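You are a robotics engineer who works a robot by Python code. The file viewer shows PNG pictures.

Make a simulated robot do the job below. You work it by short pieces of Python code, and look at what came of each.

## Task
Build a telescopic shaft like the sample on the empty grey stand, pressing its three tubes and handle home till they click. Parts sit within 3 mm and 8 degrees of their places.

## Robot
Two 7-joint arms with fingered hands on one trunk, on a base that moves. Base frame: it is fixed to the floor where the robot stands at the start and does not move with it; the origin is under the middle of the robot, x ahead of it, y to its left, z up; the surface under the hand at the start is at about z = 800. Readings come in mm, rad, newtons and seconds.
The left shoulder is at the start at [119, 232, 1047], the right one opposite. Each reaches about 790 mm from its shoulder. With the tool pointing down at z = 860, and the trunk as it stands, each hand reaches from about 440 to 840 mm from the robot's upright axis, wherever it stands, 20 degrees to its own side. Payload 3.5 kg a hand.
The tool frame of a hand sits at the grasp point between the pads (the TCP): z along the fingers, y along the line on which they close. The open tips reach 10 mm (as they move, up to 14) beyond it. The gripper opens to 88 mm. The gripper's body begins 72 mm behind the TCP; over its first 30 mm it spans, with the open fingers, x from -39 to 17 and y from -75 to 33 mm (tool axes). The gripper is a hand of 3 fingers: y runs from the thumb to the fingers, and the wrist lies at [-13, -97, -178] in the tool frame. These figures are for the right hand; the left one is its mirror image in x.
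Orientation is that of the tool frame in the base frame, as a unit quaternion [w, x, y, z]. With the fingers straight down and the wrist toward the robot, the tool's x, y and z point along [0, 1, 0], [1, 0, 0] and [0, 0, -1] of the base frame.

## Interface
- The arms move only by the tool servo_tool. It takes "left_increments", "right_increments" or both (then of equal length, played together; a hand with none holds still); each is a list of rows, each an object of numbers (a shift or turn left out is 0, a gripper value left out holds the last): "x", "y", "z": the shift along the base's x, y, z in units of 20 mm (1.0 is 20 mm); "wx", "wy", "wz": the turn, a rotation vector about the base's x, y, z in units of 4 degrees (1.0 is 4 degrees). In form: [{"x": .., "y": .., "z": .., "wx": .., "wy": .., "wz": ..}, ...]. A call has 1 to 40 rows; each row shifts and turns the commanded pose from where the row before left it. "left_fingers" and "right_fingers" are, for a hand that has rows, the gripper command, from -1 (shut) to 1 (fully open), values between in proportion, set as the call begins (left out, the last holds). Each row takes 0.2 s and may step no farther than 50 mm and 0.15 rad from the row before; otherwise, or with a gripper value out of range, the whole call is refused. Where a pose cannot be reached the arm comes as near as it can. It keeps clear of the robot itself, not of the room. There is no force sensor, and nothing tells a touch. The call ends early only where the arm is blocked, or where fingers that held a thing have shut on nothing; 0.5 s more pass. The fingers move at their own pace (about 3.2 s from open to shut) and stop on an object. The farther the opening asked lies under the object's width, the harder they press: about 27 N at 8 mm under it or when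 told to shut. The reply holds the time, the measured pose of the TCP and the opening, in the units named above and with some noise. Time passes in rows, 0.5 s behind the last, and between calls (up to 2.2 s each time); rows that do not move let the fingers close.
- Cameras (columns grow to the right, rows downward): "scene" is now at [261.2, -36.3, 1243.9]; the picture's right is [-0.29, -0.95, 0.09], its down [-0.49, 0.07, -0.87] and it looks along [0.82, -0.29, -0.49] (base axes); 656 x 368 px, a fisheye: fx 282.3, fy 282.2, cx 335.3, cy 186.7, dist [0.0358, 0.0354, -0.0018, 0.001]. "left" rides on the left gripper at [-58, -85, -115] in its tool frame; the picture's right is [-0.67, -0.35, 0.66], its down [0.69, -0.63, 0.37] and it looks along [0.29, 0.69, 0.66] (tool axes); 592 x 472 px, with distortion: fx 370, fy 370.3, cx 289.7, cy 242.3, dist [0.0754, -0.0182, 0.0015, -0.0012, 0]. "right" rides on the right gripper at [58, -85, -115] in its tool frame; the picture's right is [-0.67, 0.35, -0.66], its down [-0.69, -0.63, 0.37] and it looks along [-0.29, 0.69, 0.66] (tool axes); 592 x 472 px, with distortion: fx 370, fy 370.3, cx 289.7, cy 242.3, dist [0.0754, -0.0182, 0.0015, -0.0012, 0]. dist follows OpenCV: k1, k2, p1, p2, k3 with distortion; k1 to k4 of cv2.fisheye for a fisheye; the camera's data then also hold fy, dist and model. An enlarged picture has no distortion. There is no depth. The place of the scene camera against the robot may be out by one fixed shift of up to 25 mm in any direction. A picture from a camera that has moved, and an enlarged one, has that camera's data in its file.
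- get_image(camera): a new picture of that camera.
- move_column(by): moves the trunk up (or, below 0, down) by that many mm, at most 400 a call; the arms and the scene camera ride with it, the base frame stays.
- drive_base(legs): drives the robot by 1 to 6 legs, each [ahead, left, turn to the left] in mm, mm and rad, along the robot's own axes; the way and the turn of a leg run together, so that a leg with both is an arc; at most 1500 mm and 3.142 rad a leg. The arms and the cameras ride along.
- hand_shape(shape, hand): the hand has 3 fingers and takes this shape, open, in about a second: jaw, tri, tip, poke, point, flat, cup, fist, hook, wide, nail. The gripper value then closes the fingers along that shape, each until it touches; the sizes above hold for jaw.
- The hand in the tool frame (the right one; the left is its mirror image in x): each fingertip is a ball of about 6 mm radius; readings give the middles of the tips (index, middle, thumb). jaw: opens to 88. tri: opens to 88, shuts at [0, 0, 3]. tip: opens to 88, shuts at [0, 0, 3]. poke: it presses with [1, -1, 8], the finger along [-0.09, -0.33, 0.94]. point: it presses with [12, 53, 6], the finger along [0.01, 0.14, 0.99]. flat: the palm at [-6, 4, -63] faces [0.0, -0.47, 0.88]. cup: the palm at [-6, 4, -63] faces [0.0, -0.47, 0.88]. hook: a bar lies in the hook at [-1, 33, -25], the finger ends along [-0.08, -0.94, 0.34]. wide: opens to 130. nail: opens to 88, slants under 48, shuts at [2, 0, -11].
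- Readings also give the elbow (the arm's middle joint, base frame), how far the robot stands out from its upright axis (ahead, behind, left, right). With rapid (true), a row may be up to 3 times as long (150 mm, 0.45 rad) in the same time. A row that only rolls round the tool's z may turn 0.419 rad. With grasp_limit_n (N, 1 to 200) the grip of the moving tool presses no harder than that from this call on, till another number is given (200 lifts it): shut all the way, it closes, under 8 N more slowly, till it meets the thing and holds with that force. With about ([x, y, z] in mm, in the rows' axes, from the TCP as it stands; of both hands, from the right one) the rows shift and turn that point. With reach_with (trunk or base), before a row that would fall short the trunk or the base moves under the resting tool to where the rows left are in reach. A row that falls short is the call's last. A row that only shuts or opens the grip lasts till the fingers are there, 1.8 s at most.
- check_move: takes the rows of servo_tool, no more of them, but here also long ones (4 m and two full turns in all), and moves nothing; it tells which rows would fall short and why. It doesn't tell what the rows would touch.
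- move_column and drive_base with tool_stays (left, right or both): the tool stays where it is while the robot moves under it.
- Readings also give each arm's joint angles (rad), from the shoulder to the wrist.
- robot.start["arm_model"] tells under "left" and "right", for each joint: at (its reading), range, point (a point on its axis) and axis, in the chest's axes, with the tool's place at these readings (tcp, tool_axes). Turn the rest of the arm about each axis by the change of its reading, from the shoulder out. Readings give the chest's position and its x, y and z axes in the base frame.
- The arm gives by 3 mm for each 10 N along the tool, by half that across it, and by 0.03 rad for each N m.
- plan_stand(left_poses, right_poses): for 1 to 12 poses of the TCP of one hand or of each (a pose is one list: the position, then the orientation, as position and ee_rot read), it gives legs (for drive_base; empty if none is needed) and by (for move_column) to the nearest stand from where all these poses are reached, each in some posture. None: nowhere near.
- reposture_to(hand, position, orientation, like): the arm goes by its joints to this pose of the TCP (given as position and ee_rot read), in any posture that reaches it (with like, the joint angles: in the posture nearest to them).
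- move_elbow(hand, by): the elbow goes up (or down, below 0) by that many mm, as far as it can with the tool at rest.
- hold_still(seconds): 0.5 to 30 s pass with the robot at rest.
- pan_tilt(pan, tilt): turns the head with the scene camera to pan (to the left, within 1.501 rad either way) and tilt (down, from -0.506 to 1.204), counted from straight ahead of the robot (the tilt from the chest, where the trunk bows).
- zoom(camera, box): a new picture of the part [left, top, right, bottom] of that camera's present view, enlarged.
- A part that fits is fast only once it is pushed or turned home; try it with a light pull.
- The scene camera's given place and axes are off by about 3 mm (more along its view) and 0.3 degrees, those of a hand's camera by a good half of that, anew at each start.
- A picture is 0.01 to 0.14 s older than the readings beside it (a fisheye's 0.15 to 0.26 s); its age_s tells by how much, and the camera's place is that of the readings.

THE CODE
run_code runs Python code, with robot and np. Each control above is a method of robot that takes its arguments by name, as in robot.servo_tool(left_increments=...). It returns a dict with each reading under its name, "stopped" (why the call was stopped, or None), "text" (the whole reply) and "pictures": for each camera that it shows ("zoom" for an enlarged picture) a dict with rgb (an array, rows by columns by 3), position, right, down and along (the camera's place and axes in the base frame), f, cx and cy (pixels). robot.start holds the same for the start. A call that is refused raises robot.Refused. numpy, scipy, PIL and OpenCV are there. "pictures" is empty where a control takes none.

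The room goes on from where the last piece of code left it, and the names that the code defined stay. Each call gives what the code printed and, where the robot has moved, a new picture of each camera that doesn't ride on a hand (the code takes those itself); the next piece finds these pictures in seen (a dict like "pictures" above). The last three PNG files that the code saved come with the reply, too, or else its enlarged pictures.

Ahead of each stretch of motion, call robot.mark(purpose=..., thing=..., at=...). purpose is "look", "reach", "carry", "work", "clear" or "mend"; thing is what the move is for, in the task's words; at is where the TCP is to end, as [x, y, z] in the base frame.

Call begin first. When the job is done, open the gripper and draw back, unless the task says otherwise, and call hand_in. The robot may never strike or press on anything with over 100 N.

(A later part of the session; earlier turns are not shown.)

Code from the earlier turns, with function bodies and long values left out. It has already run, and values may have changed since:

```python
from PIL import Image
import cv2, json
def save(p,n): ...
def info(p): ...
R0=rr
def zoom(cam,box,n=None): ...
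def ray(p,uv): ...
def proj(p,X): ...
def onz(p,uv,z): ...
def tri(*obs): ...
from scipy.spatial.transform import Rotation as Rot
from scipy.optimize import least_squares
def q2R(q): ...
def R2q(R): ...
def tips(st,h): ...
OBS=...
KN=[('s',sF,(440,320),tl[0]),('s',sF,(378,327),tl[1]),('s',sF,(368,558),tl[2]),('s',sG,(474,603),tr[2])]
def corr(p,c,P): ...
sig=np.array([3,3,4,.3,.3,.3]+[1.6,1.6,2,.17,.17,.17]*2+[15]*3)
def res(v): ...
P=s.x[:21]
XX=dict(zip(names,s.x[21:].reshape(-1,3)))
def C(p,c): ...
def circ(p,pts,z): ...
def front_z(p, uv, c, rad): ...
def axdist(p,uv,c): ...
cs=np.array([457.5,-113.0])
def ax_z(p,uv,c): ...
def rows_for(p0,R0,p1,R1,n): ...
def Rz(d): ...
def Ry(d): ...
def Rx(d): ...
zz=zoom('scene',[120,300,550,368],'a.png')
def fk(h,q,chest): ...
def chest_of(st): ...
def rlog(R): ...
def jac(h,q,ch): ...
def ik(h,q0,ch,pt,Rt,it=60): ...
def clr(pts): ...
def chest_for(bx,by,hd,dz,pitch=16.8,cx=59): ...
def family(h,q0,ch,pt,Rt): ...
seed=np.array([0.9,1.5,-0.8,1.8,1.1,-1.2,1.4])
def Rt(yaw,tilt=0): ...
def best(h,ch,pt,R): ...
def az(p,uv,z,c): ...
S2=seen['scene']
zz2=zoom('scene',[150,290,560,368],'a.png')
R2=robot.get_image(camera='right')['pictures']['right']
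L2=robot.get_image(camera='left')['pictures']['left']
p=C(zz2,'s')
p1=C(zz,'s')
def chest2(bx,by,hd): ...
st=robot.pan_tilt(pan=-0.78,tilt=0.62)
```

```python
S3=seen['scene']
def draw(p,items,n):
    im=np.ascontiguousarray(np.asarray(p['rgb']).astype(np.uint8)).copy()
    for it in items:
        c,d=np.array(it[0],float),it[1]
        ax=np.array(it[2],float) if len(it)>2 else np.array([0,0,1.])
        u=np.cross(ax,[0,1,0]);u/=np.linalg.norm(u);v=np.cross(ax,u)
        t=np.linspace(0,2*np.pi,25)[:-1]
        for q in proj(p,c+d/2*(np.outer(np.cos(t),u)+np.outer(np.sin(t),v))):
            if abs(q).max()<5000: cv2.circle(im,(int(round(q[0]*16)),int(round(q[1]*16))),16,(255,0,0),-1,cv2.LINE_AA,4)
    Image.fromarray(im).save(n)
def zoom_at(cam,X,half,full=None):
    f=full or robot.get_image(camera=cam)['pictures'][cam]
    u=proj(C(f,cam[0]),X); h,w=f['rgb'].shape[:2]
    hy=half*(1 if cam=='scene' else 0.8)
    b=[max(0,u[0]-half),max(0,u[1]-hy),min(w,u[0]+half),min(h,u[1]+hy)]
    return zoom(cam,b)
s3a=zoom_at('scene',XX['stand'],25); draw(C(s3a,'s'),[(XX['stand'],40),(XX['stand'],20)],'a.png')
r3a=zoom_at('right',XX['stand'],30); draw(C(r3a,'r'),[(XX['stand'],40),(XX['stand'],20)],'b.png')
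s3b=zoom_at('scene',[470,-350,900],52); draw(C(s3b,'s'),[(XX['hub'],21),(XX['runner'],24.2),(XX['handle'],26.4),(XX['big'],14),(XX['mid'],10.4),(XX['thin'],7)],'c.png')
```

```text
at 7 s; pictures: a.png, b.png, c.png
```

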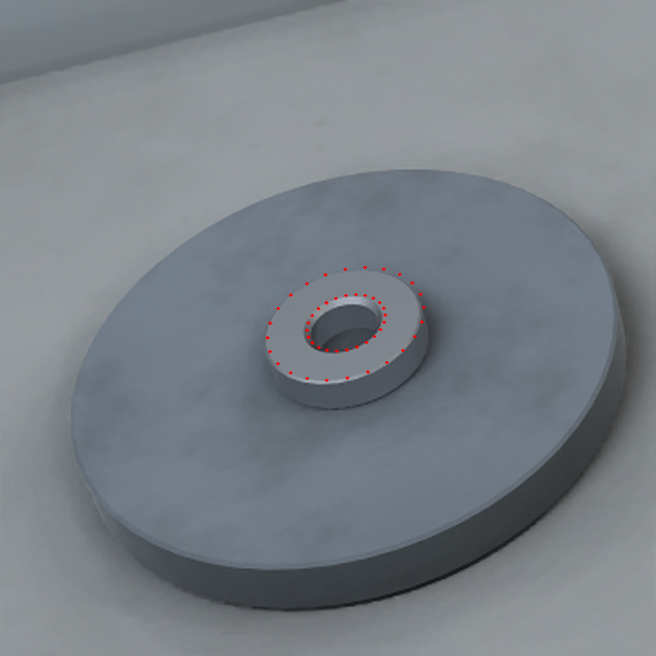

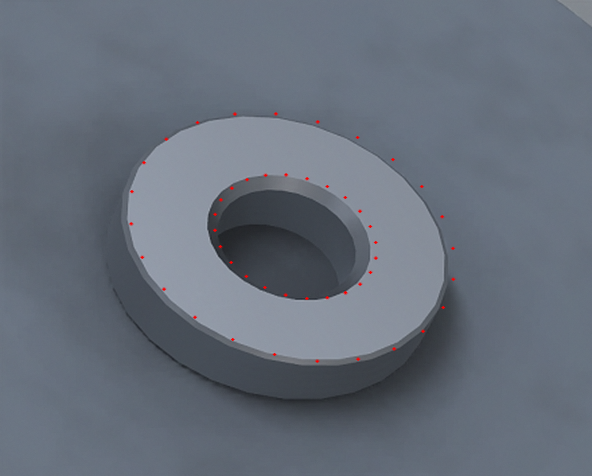

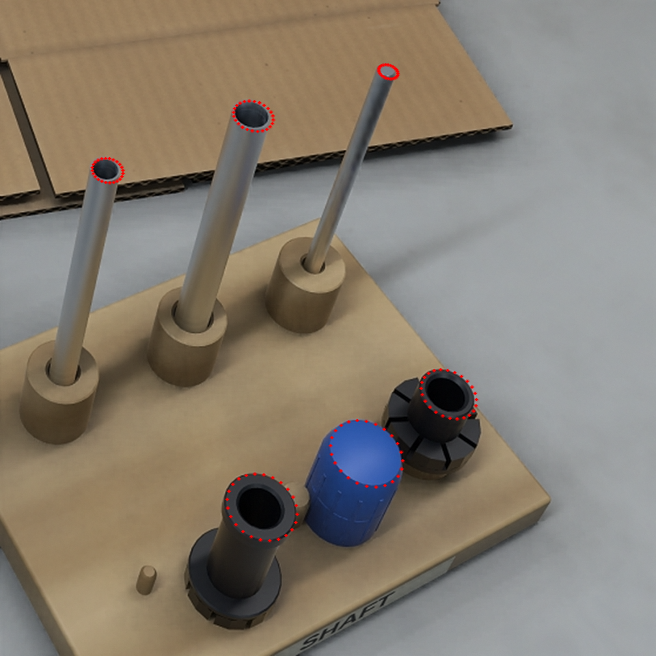

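```python
from scipy.spatial.transform import Slerp
from scipy.ndimage import gaussian_filter1d
def pose(h='right'): return np.array(st[h+'_position'],float), q2R(st[h+'_ee_rot'])
def path(wps,h='right',step=36,rnd=18,start=None,minrows=1):
    p0,R0_=start or pose(h)
    ps=[p0]+[np.array(w[0],float) for w in wps]; Rs=[R0_]+[w[1] for w in wps]
    seg=[max(np.linalg.norm(ps[i+1]-ps[i]),np.linalg.norm(rlog(Rs[i+1]@Rs[i].T))*330,1e-3) for i in range(len(wps))]
    s=np.r_[0,np.cumsum(seg)]; N=max(int(s[-1]),20); u=np.linspace(0,s[-1],N)
    pp=np.c_[[np.interp(u,s,[p[k] for p in ps]) for k in range(3)]].T
    rv=np.array([rlog(R@R0_.T) for R in Slerp(s,Rot.from_matrix(Rs))(np.clip(u,0,s[-1])).as_matrix()])
    A=np.c_[pp,rv]
    if len(wps)>1 and rnd:
        E=np.vstack([2*A[0]-A[:0:-1],A,2*A[-1]-A[-2::-1]]); A=gaussian_filter1d(E,rnd*N/s[-1],axis=0)[N-1:2*N-1]
    n=max(int(np.ceil(s[-1]/step)),minrows)
    w=np.ones(n) if n<3 else np.r_[0.35,0.7,np.ones(n-2),0.7,0.35]
    f=np.r_[0,np.cumsum(w)]/w.sum()*(N-1)
    B=np.c_[[np.interp(f,np.arange(N),A[:,k]) for k in range(6)]].T
    return [(b[:3],cv2.Rodrigues(b[3:].copy())[0]@R0_) for b in B]
def torows(ps):
    return [rows_for(ps[i][0],ps[i][1],ps[i+1][0],ps[i+1][1],1)[0] for i in range(len(ps)-1)]
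def sim(ps,h='right'):
    q=np.array(st[h+'_joint angles']); ch=chest_of(st)
    for p,R in ps[1:]:
        q,n,pts=ik(h,q,ch,p,R); print(p.round(),q.round(2),pts[3].round(),round(clr(pts)),round(n,1))
def chk(wps,h='right',**k):
    ps=path(wps,h,**k); print(robot.check_move(**{h+'_increments':torows(ps)})['text']); return ps
CMD={}
def g(mm): return float(np.clip(mm/44-1,-1,1))
def show(h='right'):
    p,R=pose(h); ch=chest_of(st)
    print('t',st['time_s'],'stopped',st['stopped'],'pos',p,'cmd',CMD[h][0].round(1) if h in CMD else None,'rot err deg',np.degrees(rlog(R@CMD[h][1].T)).round(2) if h in CMD else None,'grip',st[h+'_grip_width'],st[h+'_fingertips'])
    print('   q',st[h+'_joint angles'],'elbow',st[h+'_elbow'],'clear',round(clr(fk(h,st[h+'_joint angles'],ch)[2])),'chest',st['chest position'])
def go(wps,h='right',open_mm=None,limit=None,frm='cmd',**k):
    global st
    start=CMD.get(h) if frm=='cmd' else None
    ps=path(wps,h,start=start,**k); a={h+'_increments':torows(ps)}
    if open_mm is not None: a[h+'_fingers']=g(open_mm)
    if limit: a['grasp_limit_n']=limit
    st=robot.servo_tool(**a); CMD[h]=ps[-1]
    show(h)
    if st['stopped']: print(st['text'])
    return st
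Rh=Rt(50)
def tcp_for(X,R,loc): return np.asarray(X,float)-R@np.asarray(loc,float)
ph=tcp_for([441.6,-407.2,890],Rh,[-2,0,0])
ps=chk([([470,-400,1040],Rt(45)),([ph[0],ph[1],960],Rh),(ph,Rh)]); sim(ps)
```

```text
every row is in reach
right fingertips at the last pose, as now bent (base frame): [[466.0, -365.0, 890.0], [478.0, -373.0, 889.0], [407.0, -444.0, 891.0]]
[ 574. -273. 1244.] [ 0.72  2.27 -0.22  1.89  2.5  -1.34  0.71] [ 276. -501. 1351.] 245 0.0
[ 564. -285. 1225.] [ 0.92  2.28 -0.45  1.98  2.48 -1.29  0.64] [ 262. -512. 1341.] 243 0.0
[ 550. -302. 1197.] [ 1.08  2.35 -0.71  2.08  2.47 -1.18  0.49] [ 237. -520. 1337.] 242 0.1
[ 536. -319. 1170.] [ 1.18  2.42 -0.9   2.16  2.47 -1.08  0.33] [ 213. -525. 1331.] 241 0.0
[ 522. -337. 1142.] [ 1.26  2.48 -1.08  2.22  2.47 -1.    0.16] [ 192. -529. 1324.] 241 0.0
[ 508. -354. 1114.] [ 1.33  2.54 -1.24  2.26  2.47 -0.95 -0.  ] [ 175. -533. 1315.] 241 0.0
[ 494. -371. 1086.] [ 1.72  2.54 -1.57  2.27  2.33 -1.15  0.06] [ 173. -556. 1253.] 242 6.0
[ 480. -388. 1059.] [ 1.31  2.54 -1.45  2.3   2.38 -0.8  -0.26] [ 184. -563. 1213.] 244 30.2
[ 466. -400. 1029.] [ 1.05  2.54 -1.45  2.31  2.5  -0.56 -0.6 ] [ 174. -559. 1239.] 242 38.8
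[ 454. -403.  996.] [ 0.99  2.54 -1.6   2.27  2.86 -0.57 -1.15] [ 204. -503. 1362.] 244 54.7
[ 443. -405.  962.] [ 1.07  2.55 -1.77  2.32  2.85 -0.47 -1.27] [ 180. -522. 1334.] 242 0.0
[ 440. -406.  927.] [ 1.14  2.47 -1.93  2.3   2.82 -0.37 -1.38] [ 197. -534. 1315.] 242 0.1
[ 440. -406.  902.] [ 1.22  2.4  -2.05  2.27  2.82 -0.31 -1.46] [ 210. -542. 1300.] 241 0.0
[ 440. -406.  890.] [ 1.27  2.38 -2.13  2.26  2.82 -0.28 -1.5 ] [ 216. -546. 1291.] 241 0.0
at 7 s; pictures: scene
```

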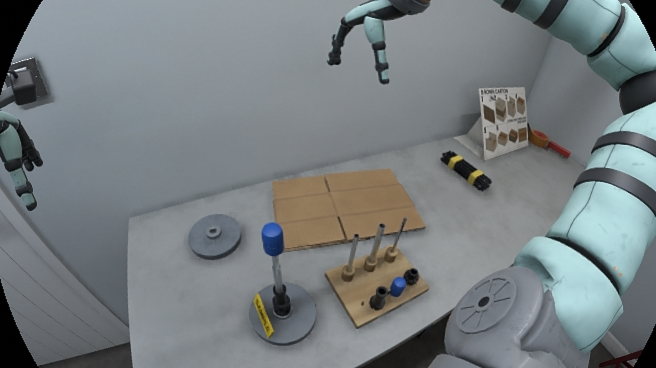

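```python
pa=np.array([448,-405,1040.])
o=best('right',chest_of(st),pa,Rh); qa=o[0]; print(qa,o[1][3])
q0=np.array(st['right_joint angles']); okk=True
for t in np.linspace(0,1,9):
    T,RT,pts,_=fk('right',q0+(qa-q0)*t,chest_of(st)); print(T.round(),pts[3].round(),round(clr(pts)))
    okk&= T[2]>1015 and np.linalg.norm(T[:2]-cs)>170
if okk:
    robot.mark(purpose='reach',thing='hub (slotted foot of the shaft)',at=[440,-406,848])
    st=robot.reposture_to(hand='right',position=pa.tolist(),orientation=R2q(Rh),like=qa.tolist()); CMD['right']=(pa,Rh); show()
    go([(ph,Rh)],open_mm=44)
    f=robot.get_image(camera='right')['pictures']['right']; draw(C(f,'r'),[(XX['hub'],21),(XX['handle'],26.4)],'a.png')
    s4=zoom_at('scene',[440,-406,880],30); save(s4,'b.png')
```

```text
[-0.563  0.94   1.196  2.271  2.379 -1.935  0.286] [ 172.213 -562.847 1053.426]
[ 575. -267. 1258.] [ 276. -493. 1360.] 247
[ 565. -241. 1210.] [ 315. -502. 1328.] 249
[ 550. -229. 1172.] [ 341. -513. 1286.] 232
[ 536. -230. 1142.] [ 351. -525. 1238.] 210
[ 524. -243. 1117.] [ 345. -539. 1189.] 202
[ 512. -269. 1095.] [ 322. -551. 1142.] 208
[ 498. -305. 1075.] [ 284. -561. 1102.] 226
[ 478. -351. 1056.] [ 233. -565. 1071.] 257
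[ 448. -405. 1040.] [ 172. -563. 1053.] 268
at 7 s; pictures: none, as the robot has not moved
```

```python
robot.mark(purpose='reach',thing='hub (slotted foot of the shaft)',at=[440,-406,848])
st=robot.reposture_to(hand='right',position=pa.tolist(),orientation=[float(a) for a in R2q(Rh)],like=qa.tolist()); CMD['right']=(pa,Rh); show()
if not st['stopped'] and np.linalg.norm(pose()[0]-pa)<6:
    go([(ph,Rh)],open_mm=44)
f=robot.get_image(camera='right')['pictures']['right']; draw(C(f,'r'),[(XX['hub'],21),(XX['handle'],26.4)],'a.png')
s4=zoom_at('scene',[440,-406,880],30); save(s4,'b.png')
```

```text
t 9.7 stopped None pos [ 447.8 -403.9 1040. ] cmd [ 448. -405. 1040.] rot err deg [ 0.11 -0.04 -0.13] grip 87.9 [[4.8, 49.0, 1.6], [-8.7, 50.0, 2.6], [0.0, -49.6, 1.3]]
   q [-0.63, 0.956, 1.222, 2.283, 2.372, -1.859, 0.248] elbow [162.4, -568.9, 1065.8] clear 269 chest [58.2, -77.7, 1165.1]
t 12.2 stopped None pos [ 441.9 -408.1  889.5] cmd [ 440.1 -405.9  890. ] rot err deg [ 0.11 -0.04 -0.13] grip 43.5 [[5.1, 28.2, 3.3], [-9.0, 28.4, 2.7], [0.7, -28.2, 2.2]]
   q [-0.482, 0.522, 0.894, 2.253, 1.97, -1.885, -0.077] elbow [122.6, -489.2, 954.5] clear 268 chest [56.9, -78.3, 1165.6]
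at 12 s; pictures: scene, a.png, b.png
```

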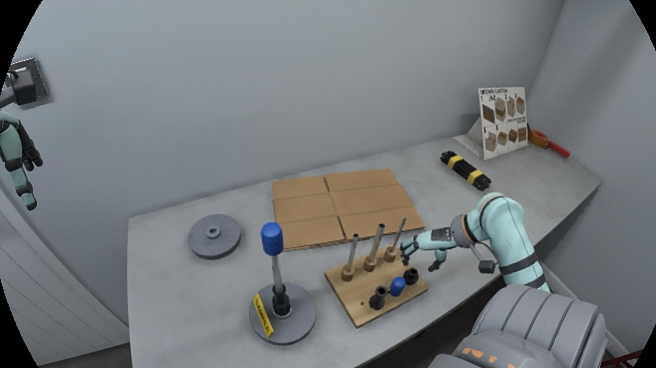

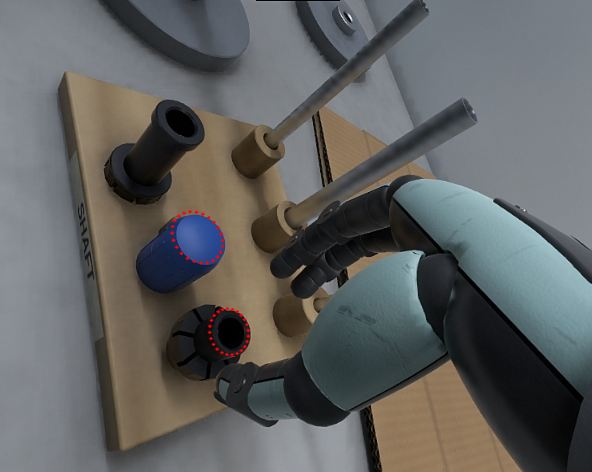

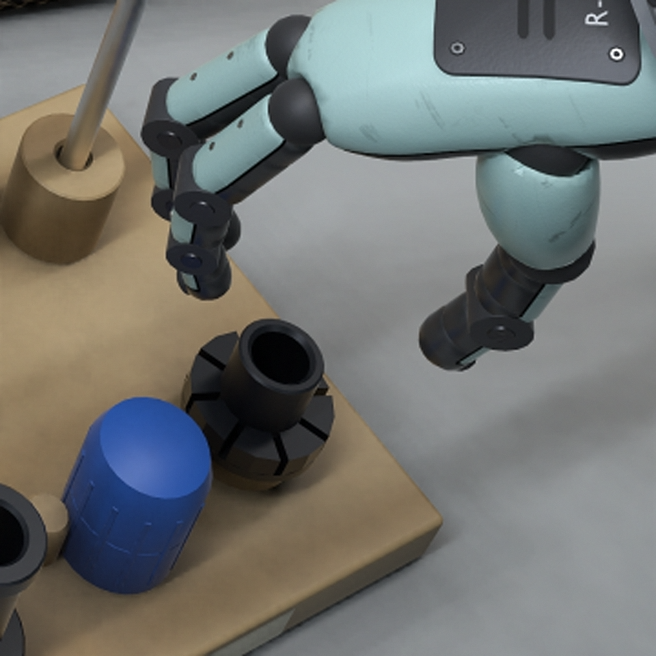

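```python
def mosaic(ps,n,cols=2):
    ims=[np.asarray(p['rgb'] if isinstance(p,dict) else p).astype(np.uint8) for p in ps]
    H=max(i.shape[0] for i in ims);W=max(i.shape[1] for i in ims)
    M=np.zeros((H*((len(ims)+cols-1)//cols),W*cols,3),np.uint8)
    for k,i in enumerate(ims): M[k//cols*H:k//cols*H+i.shape[0],k%cols*W:k%cols*W+i.shape[1]]=i
    Image.fromarray(M).save(n)
F4=f
r4a=zoom('right',[150,250,350,430],'a.png')
r4b=zoom('right',[70,85,260,275],'b.png')
r4c=zoom('right',[320,0,490,136],'c.png')
print(r4a['position'],r4b['position'],r4c['position'],r4a['along'],r4b['along'],r4c['along'])
```

```text
[ 340.6 -436.2 1003.5] [ 340.6 -436.2 1003.5] [ 340.6 -436.2 1003.5] [ 0.666  0.348 -0.66 ] [ 0.666  0.348 -0.66 ] [ 0.666  0.348 -0.66 ]
at 12 s; pictures: a.png, b.png, c.png
```

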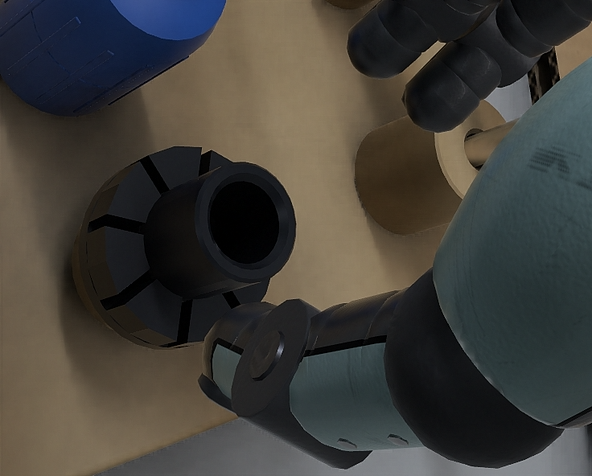

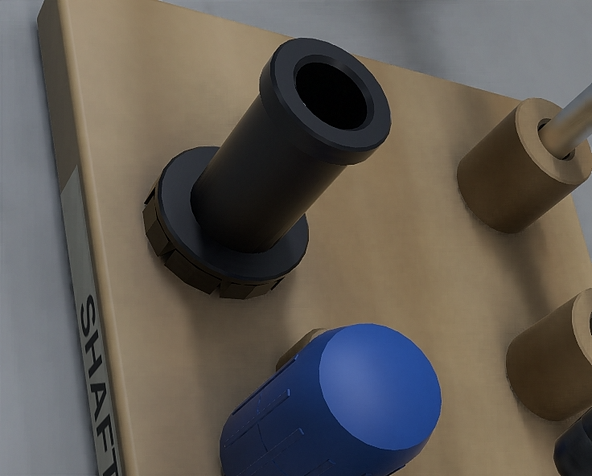

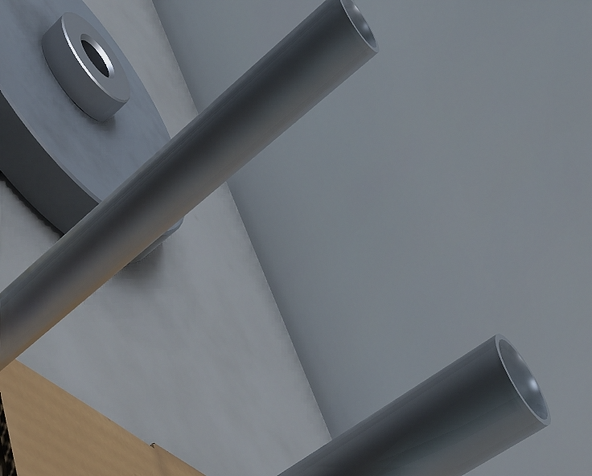

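```python
OBS['hub']+=[('r',r4a,(246,222)),('s',s3b,(446,394)),('s',s4,(281,355))]
OBS['runner']+=[('r',r4b,(332,95)),('s',s3b,(261,508))]
OBS['handle']+=[('r',r4b,(380,387)),('s',s3b,(365,453)),('s',s4,(155,448))]
OBS['big']+=[('r',r4c,(523,380)),('s',s3b,(251,116))]
OBS['mid']+=[('r',r4c,(359,23)),('s',s3b,(106,170))]
OBS['thin']+=[('s',s3b,(387,72))]
OBS['mids']+=[('r',r4b,(556,140)),('s',s3b,(63,373))]
OBS['thins']+=[('s',s4,(73,156)),('s',s3b,(313,264))]
OBS['bigs']+=[('s',s3b,(192,317))]
OBS['stand']+=[('r',r4c,(97,55)),('s',s3a,(343,324)),('r',r3a,(289,237))]
OBS['bc']+=[('s',s4,(442,521)),('s',s3b,(551,501))]
tr=tips(st,'right')
KN=KN[:4]+[('r',r4a,(379,45),tr[0]),('r',r4a,(439,99),tr[1]),('s',s4,(206,274),tr[0]),('s',s4,(444,342),tr[2])]
def bundle():
    global P,XX
    names=list(OBS)
    X0=np.array([XX[n] if n in XX else tri(*[(p,uv) for c,p,uv in OBS[n]])[0] for n in names])
    key=lambda c,p:(c,tuple(np.round(p['position'],1)))
    shots=sorted({key(c,p) for n in names for c,p,uv in OBS[n]}); si={k:i for i,k in enumerate(shots)}
    ss=np.array([.4,.4,.4,.06,.06,.06]); ns=len(shots)
    def cc(p,c,P_,S):
        Q=P_.copy(); i={'s':0,'l':6,'r':12}[c]; Q[i:i+6]+=S[si[key(c,p)]]; return corr(p,c,Q)
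    def res(v):
        P_=v[:21];S=v[21:21+6*ns].reshape(-1,6);X=v[21+6*ns:].reshape(-1,3);o=list(P_/sig)+list((S/ss).ravel())
        for n,x in zip(names,X):
            for c,p,uv in OBS[n]: o+=list((proj(cc(p,c,P_,S),x)-uv)/1.3)
        for c,p,uv,x in KN: o+=list((proj(corr(p,c,P_),x)-uv)/6)
        return np.array(o)
    s=least_squares(res,np.r_[P,np.zeros(6*ns),X0.ravel()],max_nfev=8)
    P=s.x[:21];S=s.x[21:21+6*ns].reshape(-1,6); XX=dict(zip(names,s.x[21+6*ns:].reshape(-1,3)))
    print(P,s.cost)
    for k,a in zip(shots,S): print(k[0],np.array(k[1]),a)
    for n in names: print(n,XX[n].round(1),max(np.abs(proj(cc(p,c,P,S),XX[n])-uv).max() for c,p,uv in OBS[n]).round(1))
    for c,p,uv,X in KN: print(uv,proj(corr(p,c,P),X))
bundle()
print('runner slots',[az(C(r4b,'r'),u,820,XX['runner']) for u in [(216,291),(163,257),(150,199),(279,281)]])
```

```text
[-0.298 -0.776 -2.614 -0.089 -0.01   0.038 -1.479  1.681 -0.325  0.011 -0.142 -0.013  2.165 -2.993  2.301  0.063  0.091 -0.027  4.886  7.086  8.178] 17.800789326266557
l [ 435.1   -4.1 1191. ] [-0.092  0.105 -0.013  0.001 -0.018 -0.002]
r [ 316.8 -333.2 1248.7] [ 0.001 -0.073  0.126  0.01   0.005  0.015]
r [ 317.  -333.4 1248.4] [ 0.043 -0.103  0.046  0.016  0.     0.002]
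r [ 340.6 -436.2 1003.5] [-0.069 -0.012 -0.095 -0.008 -0.005 -0.01 ]
r [ 477.7 -250.5 1370.6] [-0.009  0.067  0.007 -0.014 -0.001 -0.009]
s [ 200.7  -96.1 1366.4] [ 0.06   0.048 -0.046 -0.02   0.025 -0.002]
s [ 201.7  -95.6 1366.5] [ 0.034 -0.041 -0.021  0.     0.005  0.   ]
s [ 241.3  -27.8 1203.8] [ 0.098 -0.091  0.026  0.01   0.008  0.01 ]
s [ 261.2  -36.3 1243.9] [-0.063  0.102 -0.019 -0.01  -0.013  0.002]
c1 [ 892.1 -171.   805.6] 1.3
c2 [ 807.7 -159.7  804.3] 0.5
c3 [ 712.5 -150.4  805. ] 0.6
c4 [ 626.8 -146.1  805.6] 0.7
slot [ 692.9 -318.9  812.8] 0.6
mid [ 500.9 -273.1  967.6] 1.1
big [ 509.1 -332.3  967.7] 0.7
thin [ 515.5 -391.3  967.2] 0.3
mids [ 500.7 -272.5  847.3] 1.5
bigs [ 509.  -332.1  847.5] 0.7
thins [ 517.8 -391.7  846.9] 1.4
hub [ 443.9 -407.   857.8] 0.9
handle [ 430.5 -362.7  859.7] 0.7
runner [ 417.3 -309.6  873.7] 1.1
bc [ 409.8 -446.5  816.8] 1.1
stand [706.6  14.8 830.9] 0.7
(440, 320) [439.34  325.166]
(378, 327) [376.067 326.543]
(368, 558) [366.327 555.831]
(474, 603) [473.511 606.532]
(379, 45) [383.737  44.6  ]
(439, 99) [440.837  96.797]
(206, 274) [202.961 272.238]
(444, 342) [444.73  338.696]
runner slots [(np.float64(-95.8), np.float64(39.2), np.float64(16.1)), (np.float64(-141.4), np.float64(38.6), np.float64(16.4)), (np.float64(166.7), np.float64(31.7), np.float64(15.9)), (np.float64(-38.0), np.float64(7.0), np.float64(16.5))]
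at 12 s; pictures: none, as the robot has not moved
```

```python
pg=tcp_for([443.9,-407.0,851],Rh,[-1.5,0.6,0]); print(pg)
robot.mark(purpose='reach',thing='hub (slotted foot of the shaft)',at=pg.tolist())
go([(pg,Rh)],frm='meas',step=14)
print(st['robot x, y, heading'])
r5=zoom('right',[170,210,370,390],'a.png')
s5=zoom_at('scene',[440,-406,860],30); save(s5,'b.png')
```

```text
[ 442.365 -406.495  851.   ]
t 13.6 stopped None pos [ 439.9 -404.4  851.2] cmd [ 442.4 -406.5  851. ] rot err deg [ 0.11 -0.04 -0.13] grip 43.5 [[5.1, 28.2, 3.3], [-9.0, 28.4, 2.7], [0.7, -28.2, 2.2]]
   q [-0.435, 0.41, 0.84, 2.21, 1.861, -1.887, -0.18] elbow [115.1, -461.4, 929.4] clear 267 chest [56.9, -78.2, 1165.6]
[49.1, -81.5, 0.437]
at 14 s; pictures: scene, a.png, b.png
```

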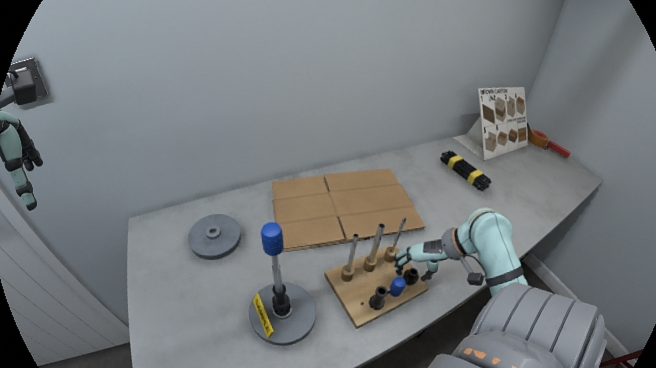

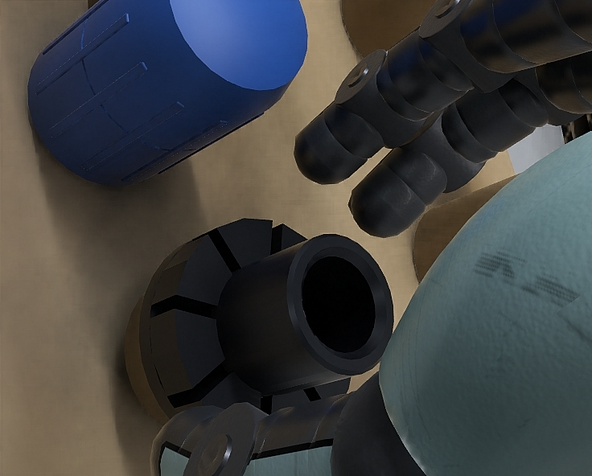

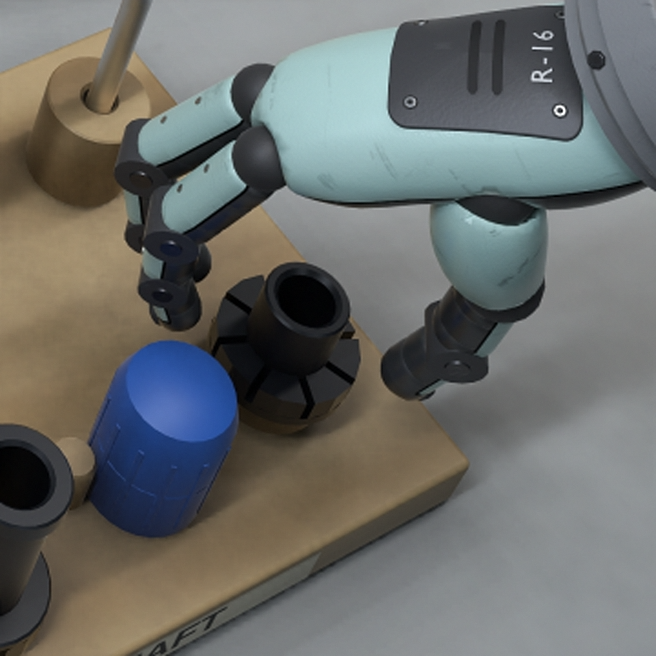

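```python
print(tri((C(r5,'r'),(340,304)),(C(s5,'s'),(307,299))), onz(C(r5,'r'),(340,304),857.8))
CMD['right']=(np.array([440.57,-404.3,851.5]),Rot.from_rotvec(-np.radians([0.11,-0.04,-0.13])).as_matrix()@Rh)
go([(pg,Rh)],open_mm=30,limit=12,minrows=2)
r5=zoom('right',[170,210,370,390],'a.png')
```

```text
(array([ 444.5, -406.6,  858.8]), [0.7, 0.7]) [ 446.215 -406.569  857.8  ]
t 14.5 stopped None pos [ 441.5 -405.3  850.4] cmd [ 442.4 -406.5  851. ] rot err deg [ 0.11 -0.04 -0.13] grip 33.7 [[4.9, 21.1, 2.4], [-9.2, 23.1, 2.5], [0.1, -22.5, 1.2]]
   q [-0.431, 0.419, 0.841, 2.196, 1.864, -1.885, -0.187] elbow [116.8, -461.9, 930.9] clear 267 chest [56.9, -78.2, 1165.6]
at 14 s; pictures: scene, a.png
```

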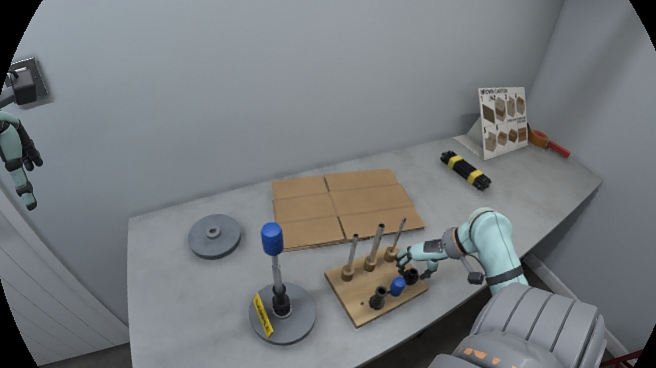

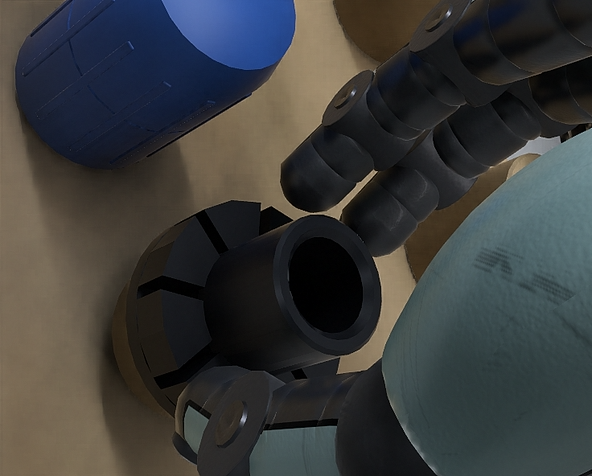

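```python
def intool(X,h='right'):
    p,R=pose(h); return (R.T@(np.asarray(X)-p)).round(1)
print(intool(r5['position']))
for z in (857,858,859): print(z,intool(onz(C(r5,'r'),(329,285),z)))
s5=zoom_at('scene',[440,-406,860],30); save(s5,'b.png')
for i in range(4):
    a=robot.get_image(camera='right'); print(a.keys(), a['pictures']['right']['position'])
```

```text
[  56.4  -85.3 -115.7]
857 [-4.4  2.  -6.6]
858 [-3.8  1.2 -7.6]
859 [-3.3  0.5 -8.6]
dict_keys(['stopped', 'text', 'taken', 'pictures']) [ 343.3 -434.4  966. ]
dict_keys(['stopped', 'text', 'taken', 'pictures']) [ 343.3 -434.4  966. ]
dict_keys(['stopped', 'text', 'taken', 'pictures']) [ 343.3 -434.4  966. ]
dict_keys(['stopped', 'text', 'taken', 'pictures']) [ 343.3 -434.4  966. ]
at 14 s; pictures: b.png
```

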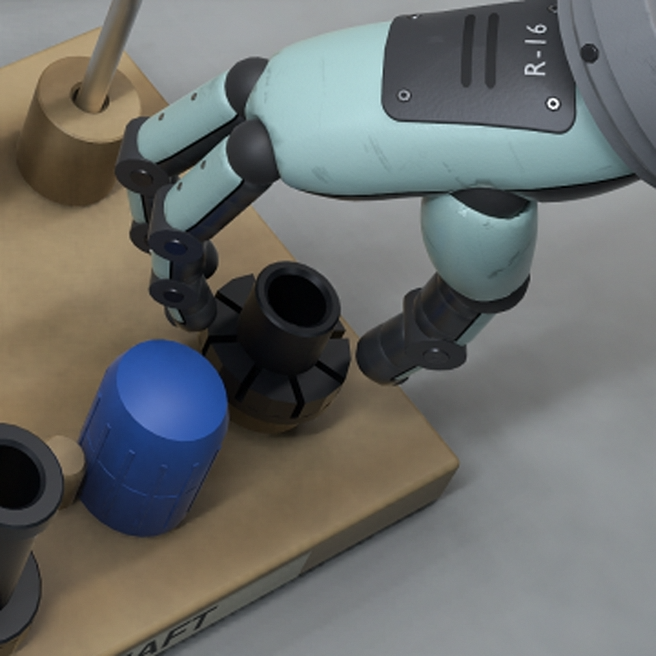

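```python
CAMT={'right':(np.array([58,-85,-115.]),),'left':(np.array([-58,-85,-115.]),)}
def camB(p): return np.array([p['right'],p['down'],p['along']]).T
def orth(M):
    u,_,v=np.linalg.svd(M); return u@v
# camera mount in the tool frame, from the start readings
_R=q2R(robot.start['right_ee_rot']); MB=orth(_R.T@camB(R0)); MP=_R.T@(R0['position']-np.array(robot.start['right_position'])); print(MP,MB.T)
MP=np.array([57.8,-85,-115.2])
def toolpose(p):
    R=orth(camB(p))@MB.T; return p['position']-R@MP,R
def it(p,X):
    a,R=toolpose(p); return (R.T@(np.asarray(X)-a)).round(1)
def grip(mm,limit=None,n=1,h='right'):
    global st
    a={h+'_increments':[{}]*n,h+'_fingers':g(mm)}
    if limit: a['grasp_limit_n']=limit
    st=robot.servo_tool(**a); show(h)
print(toolpose(r5)[0])
grip(0,limit=12)
r6=zoom('right',[170,210,370,390],'a.png')
s6=zoom_at('scene',[440,-406,860],30); save(s6,'b.png')
```

```text
[  58.025  -85.525 -114.595] [[-0.67   0.348 -0.656]
 [-0.686 -0.629  0.366]
 [-0.286  0.695  0.66 ]]
[ 442.159 -406.578  850.719]
t 16.4 stopped None pos [ 441.8 -405.5  850.6] cmd [ 442.4 -406.5  851. ] rot err deg [ 0.11 -0.04 -0.13] grip 15.0 [[6.0, 11.7, 3.1], [-9.8, 10.0, 2.3], [0.3, -14.9, 1.5]]
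   q [-0.431, 0.419, 0.841, 2.196, 1.864, -1.885, -0.185] elbow [122.2, -461.3, 932.2] clear 267 chest [57.0, -78.2, 1165.6]
at 16 s; pictures: scene, a.png, b.png
```

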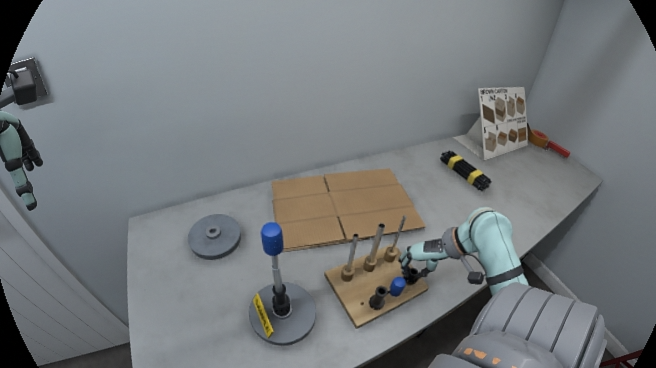

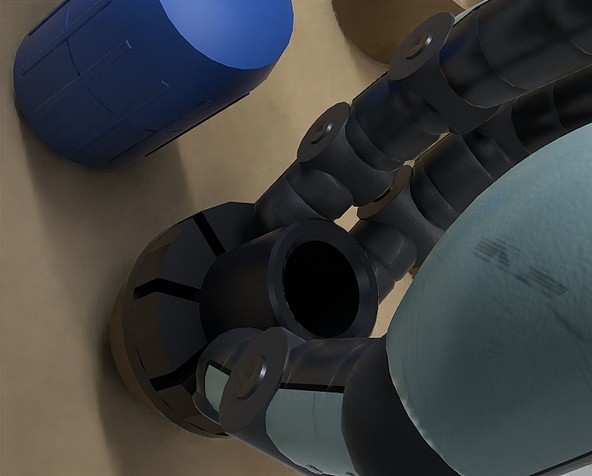

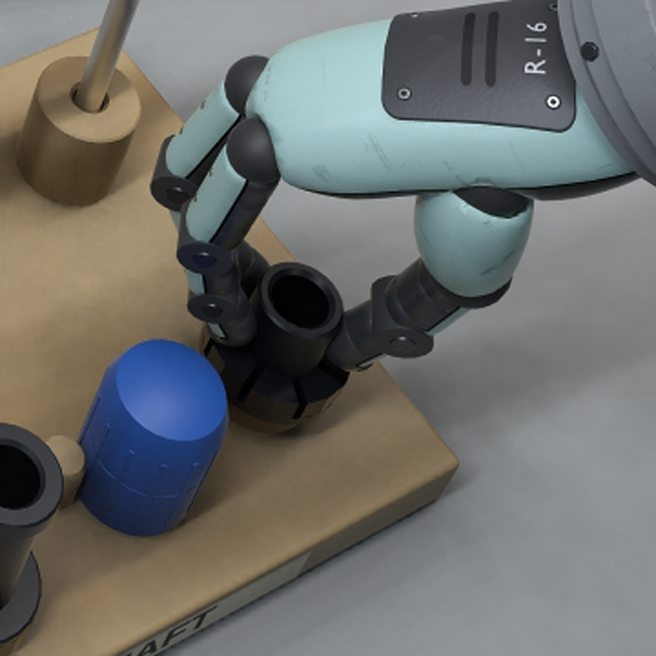

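```python
ch=chest_of(st)
q=np.array([-0.63,0.956,1.222,2.283,2.372,-1.859,0.248]); T0,RT0,_,_=fk('right',q,ch)
for k in range(1,20):
    q,n,pts=ik('right',q,ch,T0+np.array([-6,-2,-189])*k/19,RT0)
print('min-norm',q,pts[3],'actual',st['right_joint angles'],st['right_elbow'])
TUBES={n:XX[n].copy() for n in ('mid','big','thin')}
def clt(pts):
    if not TUBES: return 999
    c=np.vstack([np.linspace(pts[i],pts[i+1],10) for i in range(1,6)])
    T=np.vstack([np.linspace(t,t-[0,0,150],8) for t in TUBES.values()])
    return np.linalg.norm(c[:,None]-T[None],axis=2).min()-60
def sim(ps,h='right',q=None,every=1):
    q=np.array(st[h+'_joint angles']) if q is None else q; ch=chest_of(st)
    for i,(p,R) in enumerate(ps[1:]):
        q,n,pts=ik(h,q,ch,p,R)
        if i%every==0 or i==len(ps)-2: print(p.round(),q.round(2),pts[3].round(),round(clr(pts)),round(clt(pts)),round(n,1))
    return q
W=[([pg[0],pg[1],1040],Rh),([620,-200,1050],Rh),([706,15,1010],Rh),([706,15,851],Rh)]
ps=path(W); sim(ps,every=2)
f=family('right',np.array(st['right_joint angles']),ch,np.array([pg[0],pg[1],1040]),Rh)
for q,pts in f[1][::2]: 
    print('start',q.round(2),pts[3].round()); sim(path(W[1:],start=(np.array(W[0][0]),Rh)),q=q,every=100)
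```

```text
min-norm [-0.436  0.416  0.845  2.203  1.865 -1.885 -0.184] [ 115.345 -463.855  930.964] actual [-0.431, 0.419, 0.841, 2.196, 1.864, -1.885, -0.185] [122.2, -461.3, 932.2]
[ 442. -406.  863.] [-0.43  0.46  0.84  2.21  1.89 -1.89 -0.14] [ 122. -472.  936.] 267 70 0.0
[ 442. -406.  923.] [-0.49  0.63  0.93  2.28  2.05 -1.89  0.02] [ 133. -513.  973.] 268 96 0.0
[ 442. -406.  994.] [-0.57  0.83  1.09  2.3   2.25 -1.87  0.17] [ 150. -551. 1027.] 270 145 0.0
[ 459. -387. 1040.] [-0.57  1.01  1.14  2.28  2.31 -1.83  0.3 ] [ 184. -570. 1067.] 270 171 0.0
[ 505. -333. 1044.] [-0.4   1.2   0.92  2.25  2.16 -1.69  0.41] [ 249. -569. 1089.] 228 154 0.0
[ 552. -280. 1046.] [-0.18  1.4   0.61  2.16  2.04 -1.51  0.47] [ 310. -556. 1126.] 187 153 0.1
[ 598. -226. 1049.] [ 0.27  1.62  0.05  2.04  1.97 -1.26  0.47] [ 365. -527. 1183.] 161 165 0.0
[ 634. -166. 1044.] [ 0.78  1.45 -0.41  1.92  1.86 -1.37  0.6 ] [ 423. -480. 1159.] 141 155 0.2
[ 660. -101. 1032.] [ 0.98  1.21 -0.56  1.78  1.73 -1.46  0.69] [ 465. -421. 1131.] 131 113 0.0
[ 686.  -36. 1020.] [ 1.12  1.   -0.65  1.58  1.62 -1.49  0.69] [ 491. -355. 1116.] 120 91 0.0
[705.  13. 993.] [ 1.18  0.83 -0.7   1.38  1.52 -1.43  0.63] [ 499. -303. 1103.] 95 79 0.0
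[706.  15. 924.] [ 1.08  0.77 -0.72  1.34  1.39 -1.29  0.56] [ 489. -301. 1068.] 78 42 0.0
[706.  15. 863.] [ 1.    0.71 -0.74  1.26  1.29 -1.15  0.47] [ 478. -295. 1041.] 71 10 0.0
[706.  15. 851.] [ 0.99  0.69 -0.75  1.24  1.27 -1.12  0.45] [ 476. -293. 1035.] 69 3 0.2
start [-1.09  1.08  1.3   2.27  2.33 -1.35 -0.09] [ 122. -583. 1170.]
[ 450. -397. 1040.] [-1.08  1.12  1.28  2.27  2.3  -1.33 -0.06] [ 134. -584. 1173.] 277 177 0.3
[706.  15. 851.] [-1.15  2.57  0.84  1.76  0.78 -0.18  1.43] [ 445. -366. 1279.] 67 116 146.6
start [-0.85  1.02  1.25  2.27  2.33 -1.61  0.08] [ 138. -579. 1114.]
[ 450. -397. 1040.] [-0.83  1.05  1.22  2.28  2.3  -1.58  0.1 ] [ 149. -581. 1117.] 274 177 0.2
[706.  15. 851.] [-1.15  2.57  0.84  1.76  0.78 -0.18  1.43] [ 445. -366. 1279.] 67 116 146.6
start [-0.62  0.95  1.22  2.28  2.38 -1.87  0.25] [ 161. -568. 1063.]
[ 450. -397. 1040.] [-0.6   0.98  1.19  2.28  2.35 -1.85  0.27] [ 172. -569. 1065.] 270 177 0.3
[706.  15. 851.] [ 0.99  0.69 -0.75  1.24  1.27 -1.12  0.45] [ 476. -293. 1035.] 69 3 0.2
start [-0.43  0.88  1.21  2.28  2.46 -2.15  0.43] [ 189. -550. 1022.]
[ 450. -397. 1040.] [-0.4   0.91  1.17  2.29  2.43 -2.13  0.45] [ 199. -551. 1023.] 266 177 0.3
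[706.  15. 851.] [ 0.89  0.54 -0.44  1.23  1.14 -1.31  0.36] [ 454. -272.  997.] 51 -19 0.2
start [-0.27  0.83  1.21  2.29  2.59 -2.42  0.63] [ 216. -531.  993.]
[ 450. -397. 1040.] [-0.24  0.84  1.17  2.29  2.56 -2.41  0.65] [ 226. -530.  993.] 263 177 0.3
[706.  15. 851.] [ 0.83  0.35 -0.14  1.23  0.98 -1.47  0.24] [ 429. -237.  968.] 21 9 0.2
start [-0.16  0.79  1.22  2.29  2.77 -2.68  0.85] [ 237. -515.  976.]
[ 450. -397. 1040.] [-0.12  0.8   1.18  2.3   2.74 -2.67  0.87] [ 248. -512.  975.] 261 177 0.3
[706.  15. 851.] [ 0.83  0.15  0.16  1.23  0.79 -1.58  0.09] [ 405. -193.  955.] -21 54 0.2
at 16 s; pictures: none, as the robot has not moved
```

```python
pS=np.array([706,15,1010.])
f=family('right',np.array([1.18,0.83,-0.7,1.38,1.52,-1.43,0.63]),ch,pS,Rh)
for q,pts in f[1]:
    if pts[3][2]<1120 or pts[3][1]>-200: continue
    print('start',q.round(2),pts[3].round())
    sim(path([([706,15,851],Rh)],start=(pS,Rh)),q=q,every=100)
    sim(path([([620,-200,1040],Rh),([509,-332,1030],Rh),([509,-332,958],Rh)],start=(pS,Rh)),q=q,every=100)
    sim(path([([620,-200,1060],Rh),([430,-362,1040],Rh),([430,-362,848],Rh)],start=(pS,Rh)),q=q,every=13)
```

```text
06.  15. 999.] [ 1.5   1.   -1.28  1.39  1.71 -1.06  0.62] [ 506. -314. 1189.] 124 162 0.1
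[706.  15. 851.] [ 1.27  0.85 -1.33  1.25  1.46 -0.77  0.55] [ 502. -297. 1112.] 83 74 0.2
[ 702.    4. 1012.] [ 1.51  1.05 -1.27  1.44  1.73 -1.08  0.63] [ 504. -326. 1197.] 131 169 0.3
[ 509. -332.  958.] [ 1.21  2.27 -1.65  2.31  2.13 -0.41 -0.38] [ 253. -541. 1295.] 208 70 0.0
[ 701.    4. 1013.] [ 1.51  1.05 -1.27  1.44  1.74 -1.08  0.63] [ 503. -326. 1197.] 132 170 0.3
[ 448. -346. 1041.] [ 1.54  2.51 -1.57  2.47  2.19 -0.89 -0.1 ] [ 208. -566. 1181.] 197 147 48.7
[ 430. -362.  848.] [ 1.44  2.22 -2.38  2.32  2.62  0.01 -1.48] [ 254. -553. 1262.] 241 61 0.1
start [ 1.6   1.02 -1.42  1.39  1.78 -0.99  0.6 ] [ 505. -312. 1213.]
[706.  15. 999.] [ 1.58  1.02 -1.42  1.39  1.76 -0.97  0.6 ] [ 505. -312. 1208.] 129 180 0.1
[706.  15. 851.] [ 1.35  0.87 -1.48  1.25  1.5  -0.68  0.56] [ 506. -292. 1130.] 84 91 0.2
[ 702.    4. 1012.] [ 1.6   1.06 -1.42  1.44  1.78 -0.98  0.61] [ 502. -324. 1216.] 136 188 0.3
[ 509. -332.  958.] [ 1.38  2.28 -1.78  2.3   2.05 -0.47 -0.3 ] [ 247. -547. 1281.] 208 70 0.0
[ 701.    4. 1013.] [ 1.6   1.07 -1.42  1.44  1.78 -0.99  0.61] [ 502. -324. 1217.] 136 188 0.3
[ 448. -346. 1041.] [ 0.71  2.51 -1.07  2.44  2.62 -0.41 -0.63] [ 179. -551. 1274.] 209 142 38.1
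[ 430. -362.  848.] [ 1.43  2.22 -2.37  2.32  2.21  0.01 -1.07] [ 256. -553. 1263.] 241 61 0.2
start [ 1.69  1.03 -1.56  1.39  1.84 -0.9   0.57] [ 502. -308. 1232.]
[706.  15. 999.] [ 1.67  1.02 -1.57  1.39  1.81 -0.88  0.58] [ 503. -307. 1227.] 133 196 0.2
[706.  15. 851.] [ 1.43  0.87 -1.63  1.25  1.55 -0.59  0.57] [ 508. -285. 1148.] 84 107 0.2
[ 702.    4. 1012.] [ 1.69  1.07 -1.57  1.44  1.83 -0.9   0.59] [ 500. -320. 1235.] 139 204 0.3
[ 509. -332.  958.] [ 1.56  2.3  -1.92  2.3   1.98 -0.55 -0.23] [ 241. -554. 1265.] 208 70 0.0
[ 701.    4. 1013.] [ 1.69  1.07 -1.56  1.44  1.83 -0.9   0.59] [ 500. -320. 1235.] 140 204 0.3
[ 448. -346. 1041.] [ 2.2   2.51 -2.06  2.44  2.04 -1.28  0.17] [ 183. -536. 1312.] 209 161 34.2
[ 430. -362.  848.] [ 1.44  2.22 -2.38  2.32  2.57  0.01 -1.43] [ 255. -553. 1262.] 241 61 0.1
start [ 1.77  1.02 -1.71  1.39  1.9  -0.81  0.54] [ 500. -302. 1249.]
[706.  15. 999.] [ 1.76  1.02 -1.71  1.39  1.87 -0.79  0.55] [ 501. -301. 1244.] 136 210 0.2
[706.  15. 851.] [ 1.52  0.86 -1.78  1.25  1.61 -0.5   0.56] [ 510. -276. 1165.] 84 122 0.2
[ 702.    4. 1012.] [ 1.78  1.07 -1.71  1.44  1.88 -0.81  0.55] [ 497. -314. 1253.] 142 218 0.3
[ 509. -332.  958.] [ 1.74  2.33 -2.06  2.3   1.93 -0.64 -0.17] [ 234. -559. 1246.] 208 70 0.0
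[ 701.    4. 1013.] [ 1.78  1.07 -1.71  1.44  1.88 -0.81  0.55] [ 497. -314. 1253.] 143 219 0.0
[ 448. -346. 1041.] [ 1.58  2.52 -1.71  2.46  2.14 -0.82 -0.12] [ 207. -503. 1362.] 208 149 37.9
[ 430. -362.  848.] [ 1.43  2.22 -2.38  2.32  2.32  0.01 -1.18] [ 255. -553. 1262.] 241 61 0.1
start [ 1.86  1.01 -1.84  1.39  1.96 -0.73  0.5 ] [ 496. -295. 1266.]
[706.  15. 999.] [ 1.84  1.   -1.85  1.39  1.94 -0.7   0.5 ] [ 498. -294. 1261.] 139 224 0.2
[706.  15. 851.] [ 1.6   0.83 -1.93  1.25  1.68 -0.41  0.55] [ 510. -264. 1182.] 84 136 0.2
[ 702.    4. 1012.] [ 1.87  1.05 -1.85  1.44  1.95 -0.72  0.51] [ 494. -306. 1269.] 145 229 0.0
[ 509. -332.  958.] [ 1.94  2.38 -2.19  2.29  1.89 -0.75 -0.11] [ 226. -564. 1221.] 208 70 0.0
[ 701.    4. 1013.] [ 1.87  1.05 -1.85  1.44  1.95 -0.72  0.51] [ 494. -307. 1270.] 145 230 0.0
[ 448. -346. 1041.] [ 1.93  2.55 -1.87  2.44  2.13 -1.13  0.03] [ 173. -533. 1314.] 219 162 25.2
[ 430. -362.  848.] [ 1.44  2.22 -2.38  2.32  2.53  0.01 -1.39] [ 255. -553. 1262.] 241 61 0.1
start [ 1.93  0.99 -1.98  1.39  2.05 -0.65  0.45] [ 492. -286. 1281.]
[706.  15. 999.] [ 1.92  0.98 -1.98  1.39  2.03 -0.62  0.45] [ 494. -285. 1276.] 141 233 0.2
[706.  15. 851.] [ 1.67  0.8  -2.08  1.24  1.78 -0.31  0.5 ] [ 509. -250. 1197.] 83 148 0.2
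[ 702.    4. 1012.] [ 1.95  1.03 -1.99  1.44  2.03 -0.64  0.46] [ 490. -297. 1285.] 147 239 0.0
[ 509. -332.  958.] [ 2.15  2.45 -2.32  2.28  1.86 -0.9  -0.05] [ 218. -566. 1187.] 208 70 0.0
[ 701.    4. 1013.] [ 1.95  1.03 -1.99  1.44  2.03 -0.64  0.46] [ 490. -298. 1286.] 147 239 0.0
[ 448. -346. 1041.] [ 1.5   2.51 -1.56  2.48  2.2  -0.86 -0.12] [ 203. -566. 1189.] 193 142 51.3
[ 430. -362.  848.] [ 1.44  2.22 -2.38  2.32  2.58  0.01 -1.44] [ 255. -553. 1262.] 241 61 0.1
start [ 2.    0.96 -2.1   1.38  2.14 -0.58  0.38] [ 488. -277. 1294.]
[706.  15. 999.] [ 1.99  0.95 -2.11  1.38  2.12 -0.55  0.38] [ 490. -275. 1290.] 142 242 0.2
[706.  15. 851.] [ 1.74  0.76 -2.21  1.24  1.92 -0.23  0.42] [ 507. -237. 1209.] 82 158 0.2
[ 702.    4. 1012.] [ 2.02  1.   -2.12  1.43  2.12 -0.56  0.39] [ 485. -287. 1299.] 148 246 0.0
[ 509. -332.  958.] [ 2.35  2.56 -2.41  2.27  1.84 -1.1   0.01] [ 210. -562. 1144.] 208 70 0.0
[ 701.    4. 1013.] [ 2.02  1.   -2.12  1.43  2.12 -0.57  0.39] [ 485. -288. 1300.] 149 247 0.0
[ 448. -346. 1041.] [ 2.06  2.53 -1.95  2.43  2.11 -1.22  0.1 ] [ 175. -538. 1305.] 214 164 29.9
[ 430. -362.  848.] [ 1.43  2.22 -2.38  2.32  2.38  0.01 -1.24] [ 255. -553. 1262.] 241 61 0.1
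start [ 2.06  0.93 -2.21  1.38  2.25 -0.51  0.3 ] [ 484. -267. 1306.]
[706.  15. 999.] [ 2.04  0.92 -2.22  1.38  2.24 -0.48  0.3 ] [ 486. -265. 1301.] 144 248 0.2
[706.  15. 851.] [ 1.78  0.73 -2.3   1.24  2.08 -0.17  0.29] [ 505. -226. 1217.] 82 164 0.2
[ 702.    4. 1012.] [ 2.08  0.96 -2.23  1.43  2.23 -0.5   0.3 ] [ 481. -277. 1311.] 149 252 0.0
[ 509. -332.  958.] [ 2.28  2.52 -2.38  2.27  1.84 -1.02 -0.02] [ 213. -565. 1161.] 208 70 0.0
[ 701.    4. 1013.] [ 2.08  0.96 -2.23  1.43  2.23 -0.5   0.3 ] [ 481. -277. 1312.] 150 253 0.0
[ 448. -346. 1041.] [ 1.85  2.55 -1.82  2.44  2.14 -1.07 -0.01] [ 173. -530. 1321.] 220 161 23.3
[ 430. -362.  848.] [ 1.44  2.22 -2.38  2.32  2.68  0.01 -1.54] [ 254. -553. 1262.] 241 61 0.1
start [ 2.11  0.89 -2.3   1.38  2.38 -0.46  0.2 ] [ 479. -257. 1315.]
[706.  15. 999.] [ 2.09  0.88 -2.31  1.38  2.36 -0.43  0.2 ] [ 481. -255. 1311.] 145 253 0.1
[706.  15. 851.] [ 1.8   0.71 -2.35  1.24  2.24 -0.14  0.16] [ 504. -220. 1221.] 81 167 0.2
[ 702.    4. 1012.] [ 2.13  0.92 -2.32  1.43  2.36 -0.44  0.2 ] [ 477. -267. 1321.] 150 257 0.0
[ 509. -332.  958.] [ 2.27  2.52 -2.37  2.27  1.85 -1.01 -0.02] [ 213. -565. 1163.] 208 70 0.0
[ 701.    4. 1013.] [ 2.13  0.93 -2.32  1.43  2.36 -0.44  0.2 ] [ 476. -267. 1322.] 150 257 0.0
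[ 448. -346. 1041.] [ 1.88  2.55 -1.84  2.44  2.14 -1.09  0.01] [ 173. -531. 1318.] 220 161 23.9
[ 430. -362.  848.] [ 1.44  2.22 -2.38  2.32  2.64  0.01 -1.5 ] [ 254. -553. 1262.] 241 61 0.1
start [ 2.14  0.86 -2.38  1.38  2.51 -0.42  0.1 ] [ 475. -248. 1323.]
[706.  15. 999.] [ 2.13  0.85 -2.39  1.38  2.5  -0.39  0.09] [ 478. -246. 1318.] 145 257 0.1
[706.  15. 851.] [ 1.81  0.69 -2.39  1.24  2.4  -0.12  0.02] [ 503. -215. 1224.] 81 169 0.2
[ 702.    4. 1012.] [ 2.17  0.89 -2.4   1.43  2.49 -0.4   0.09] [ 473. -257. 1329.] 150 260 0.0
[ 509. -332.  958.] [ 2.28  2.52 -2.38  2.27  1.85 -1.02 -0.02] [ 213. -565. 1161.] 208 70 0.0
[ 701.    4. 1013.] [ 2.17  0.89 -2.4   1.43  2.49 -0.4   0.1 ] [ 472. -258. 1329.] 151 260 0.0
[ 448. -346. 1041.] [ 1.85  2.55 -1.82  2.44  2.14 -1.07 -0.01] [ 173. -530. 1321.] 220 161 23.3
[ 430. -362.  848.] [ 1.44  2.22 -2.38  2.32  2.53  0.01 -1.39] [ 255. -553. 1262.] 241 61 0.1
start [ 2.17  0.83 -2.45  1.38  2.65 -0.39 -0.02] [ 471. -239. 1329.]
[706.  15. 999.] [ 2.15  0.82 -2.45  1.38  2.64 -0.36 -0.02] [ 474. -237. 1324.] 146 259 0.1
[706.  15. 851.] [ 1.83  0.68 -2.42  1.24  2.55 -0.11 -0.12] [ 502. -211. 1226.] 80 171 0.2
[ 702.    4. 1012.] [ 2.2   0.86 -2.47  1.42  2.63 -0.37 -0.02] [ 469. -248. 1335.] 151 262 0.0
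[ 509. -332.  958.] [ 2.26  2.51 -2.37  2.27  1.85 -1.   -0.02] [ 213. -565. 1164.] 208 70 0.0
[ 701.    4. 1013.] [ 2.2   0.86 -2.47  1.43  2.64 -0.37 -0.02] [ 469. -249. 1336.] 151 263 0.0
[ 448. -346. 1041.] [ 1.92  2.55 -1.87  2.44  2.13 -1.12  0.03] [ 173. -533. 1315.] 219 162 25.1
[ 430. -362.  848.] [ 1.43  2.22 -2.38  2.32  2.4   0.01 -1.26] [ 255. -553. 1262.] 241 61 0.1
at 16 s; pictures: none, as the robot has not moved
```

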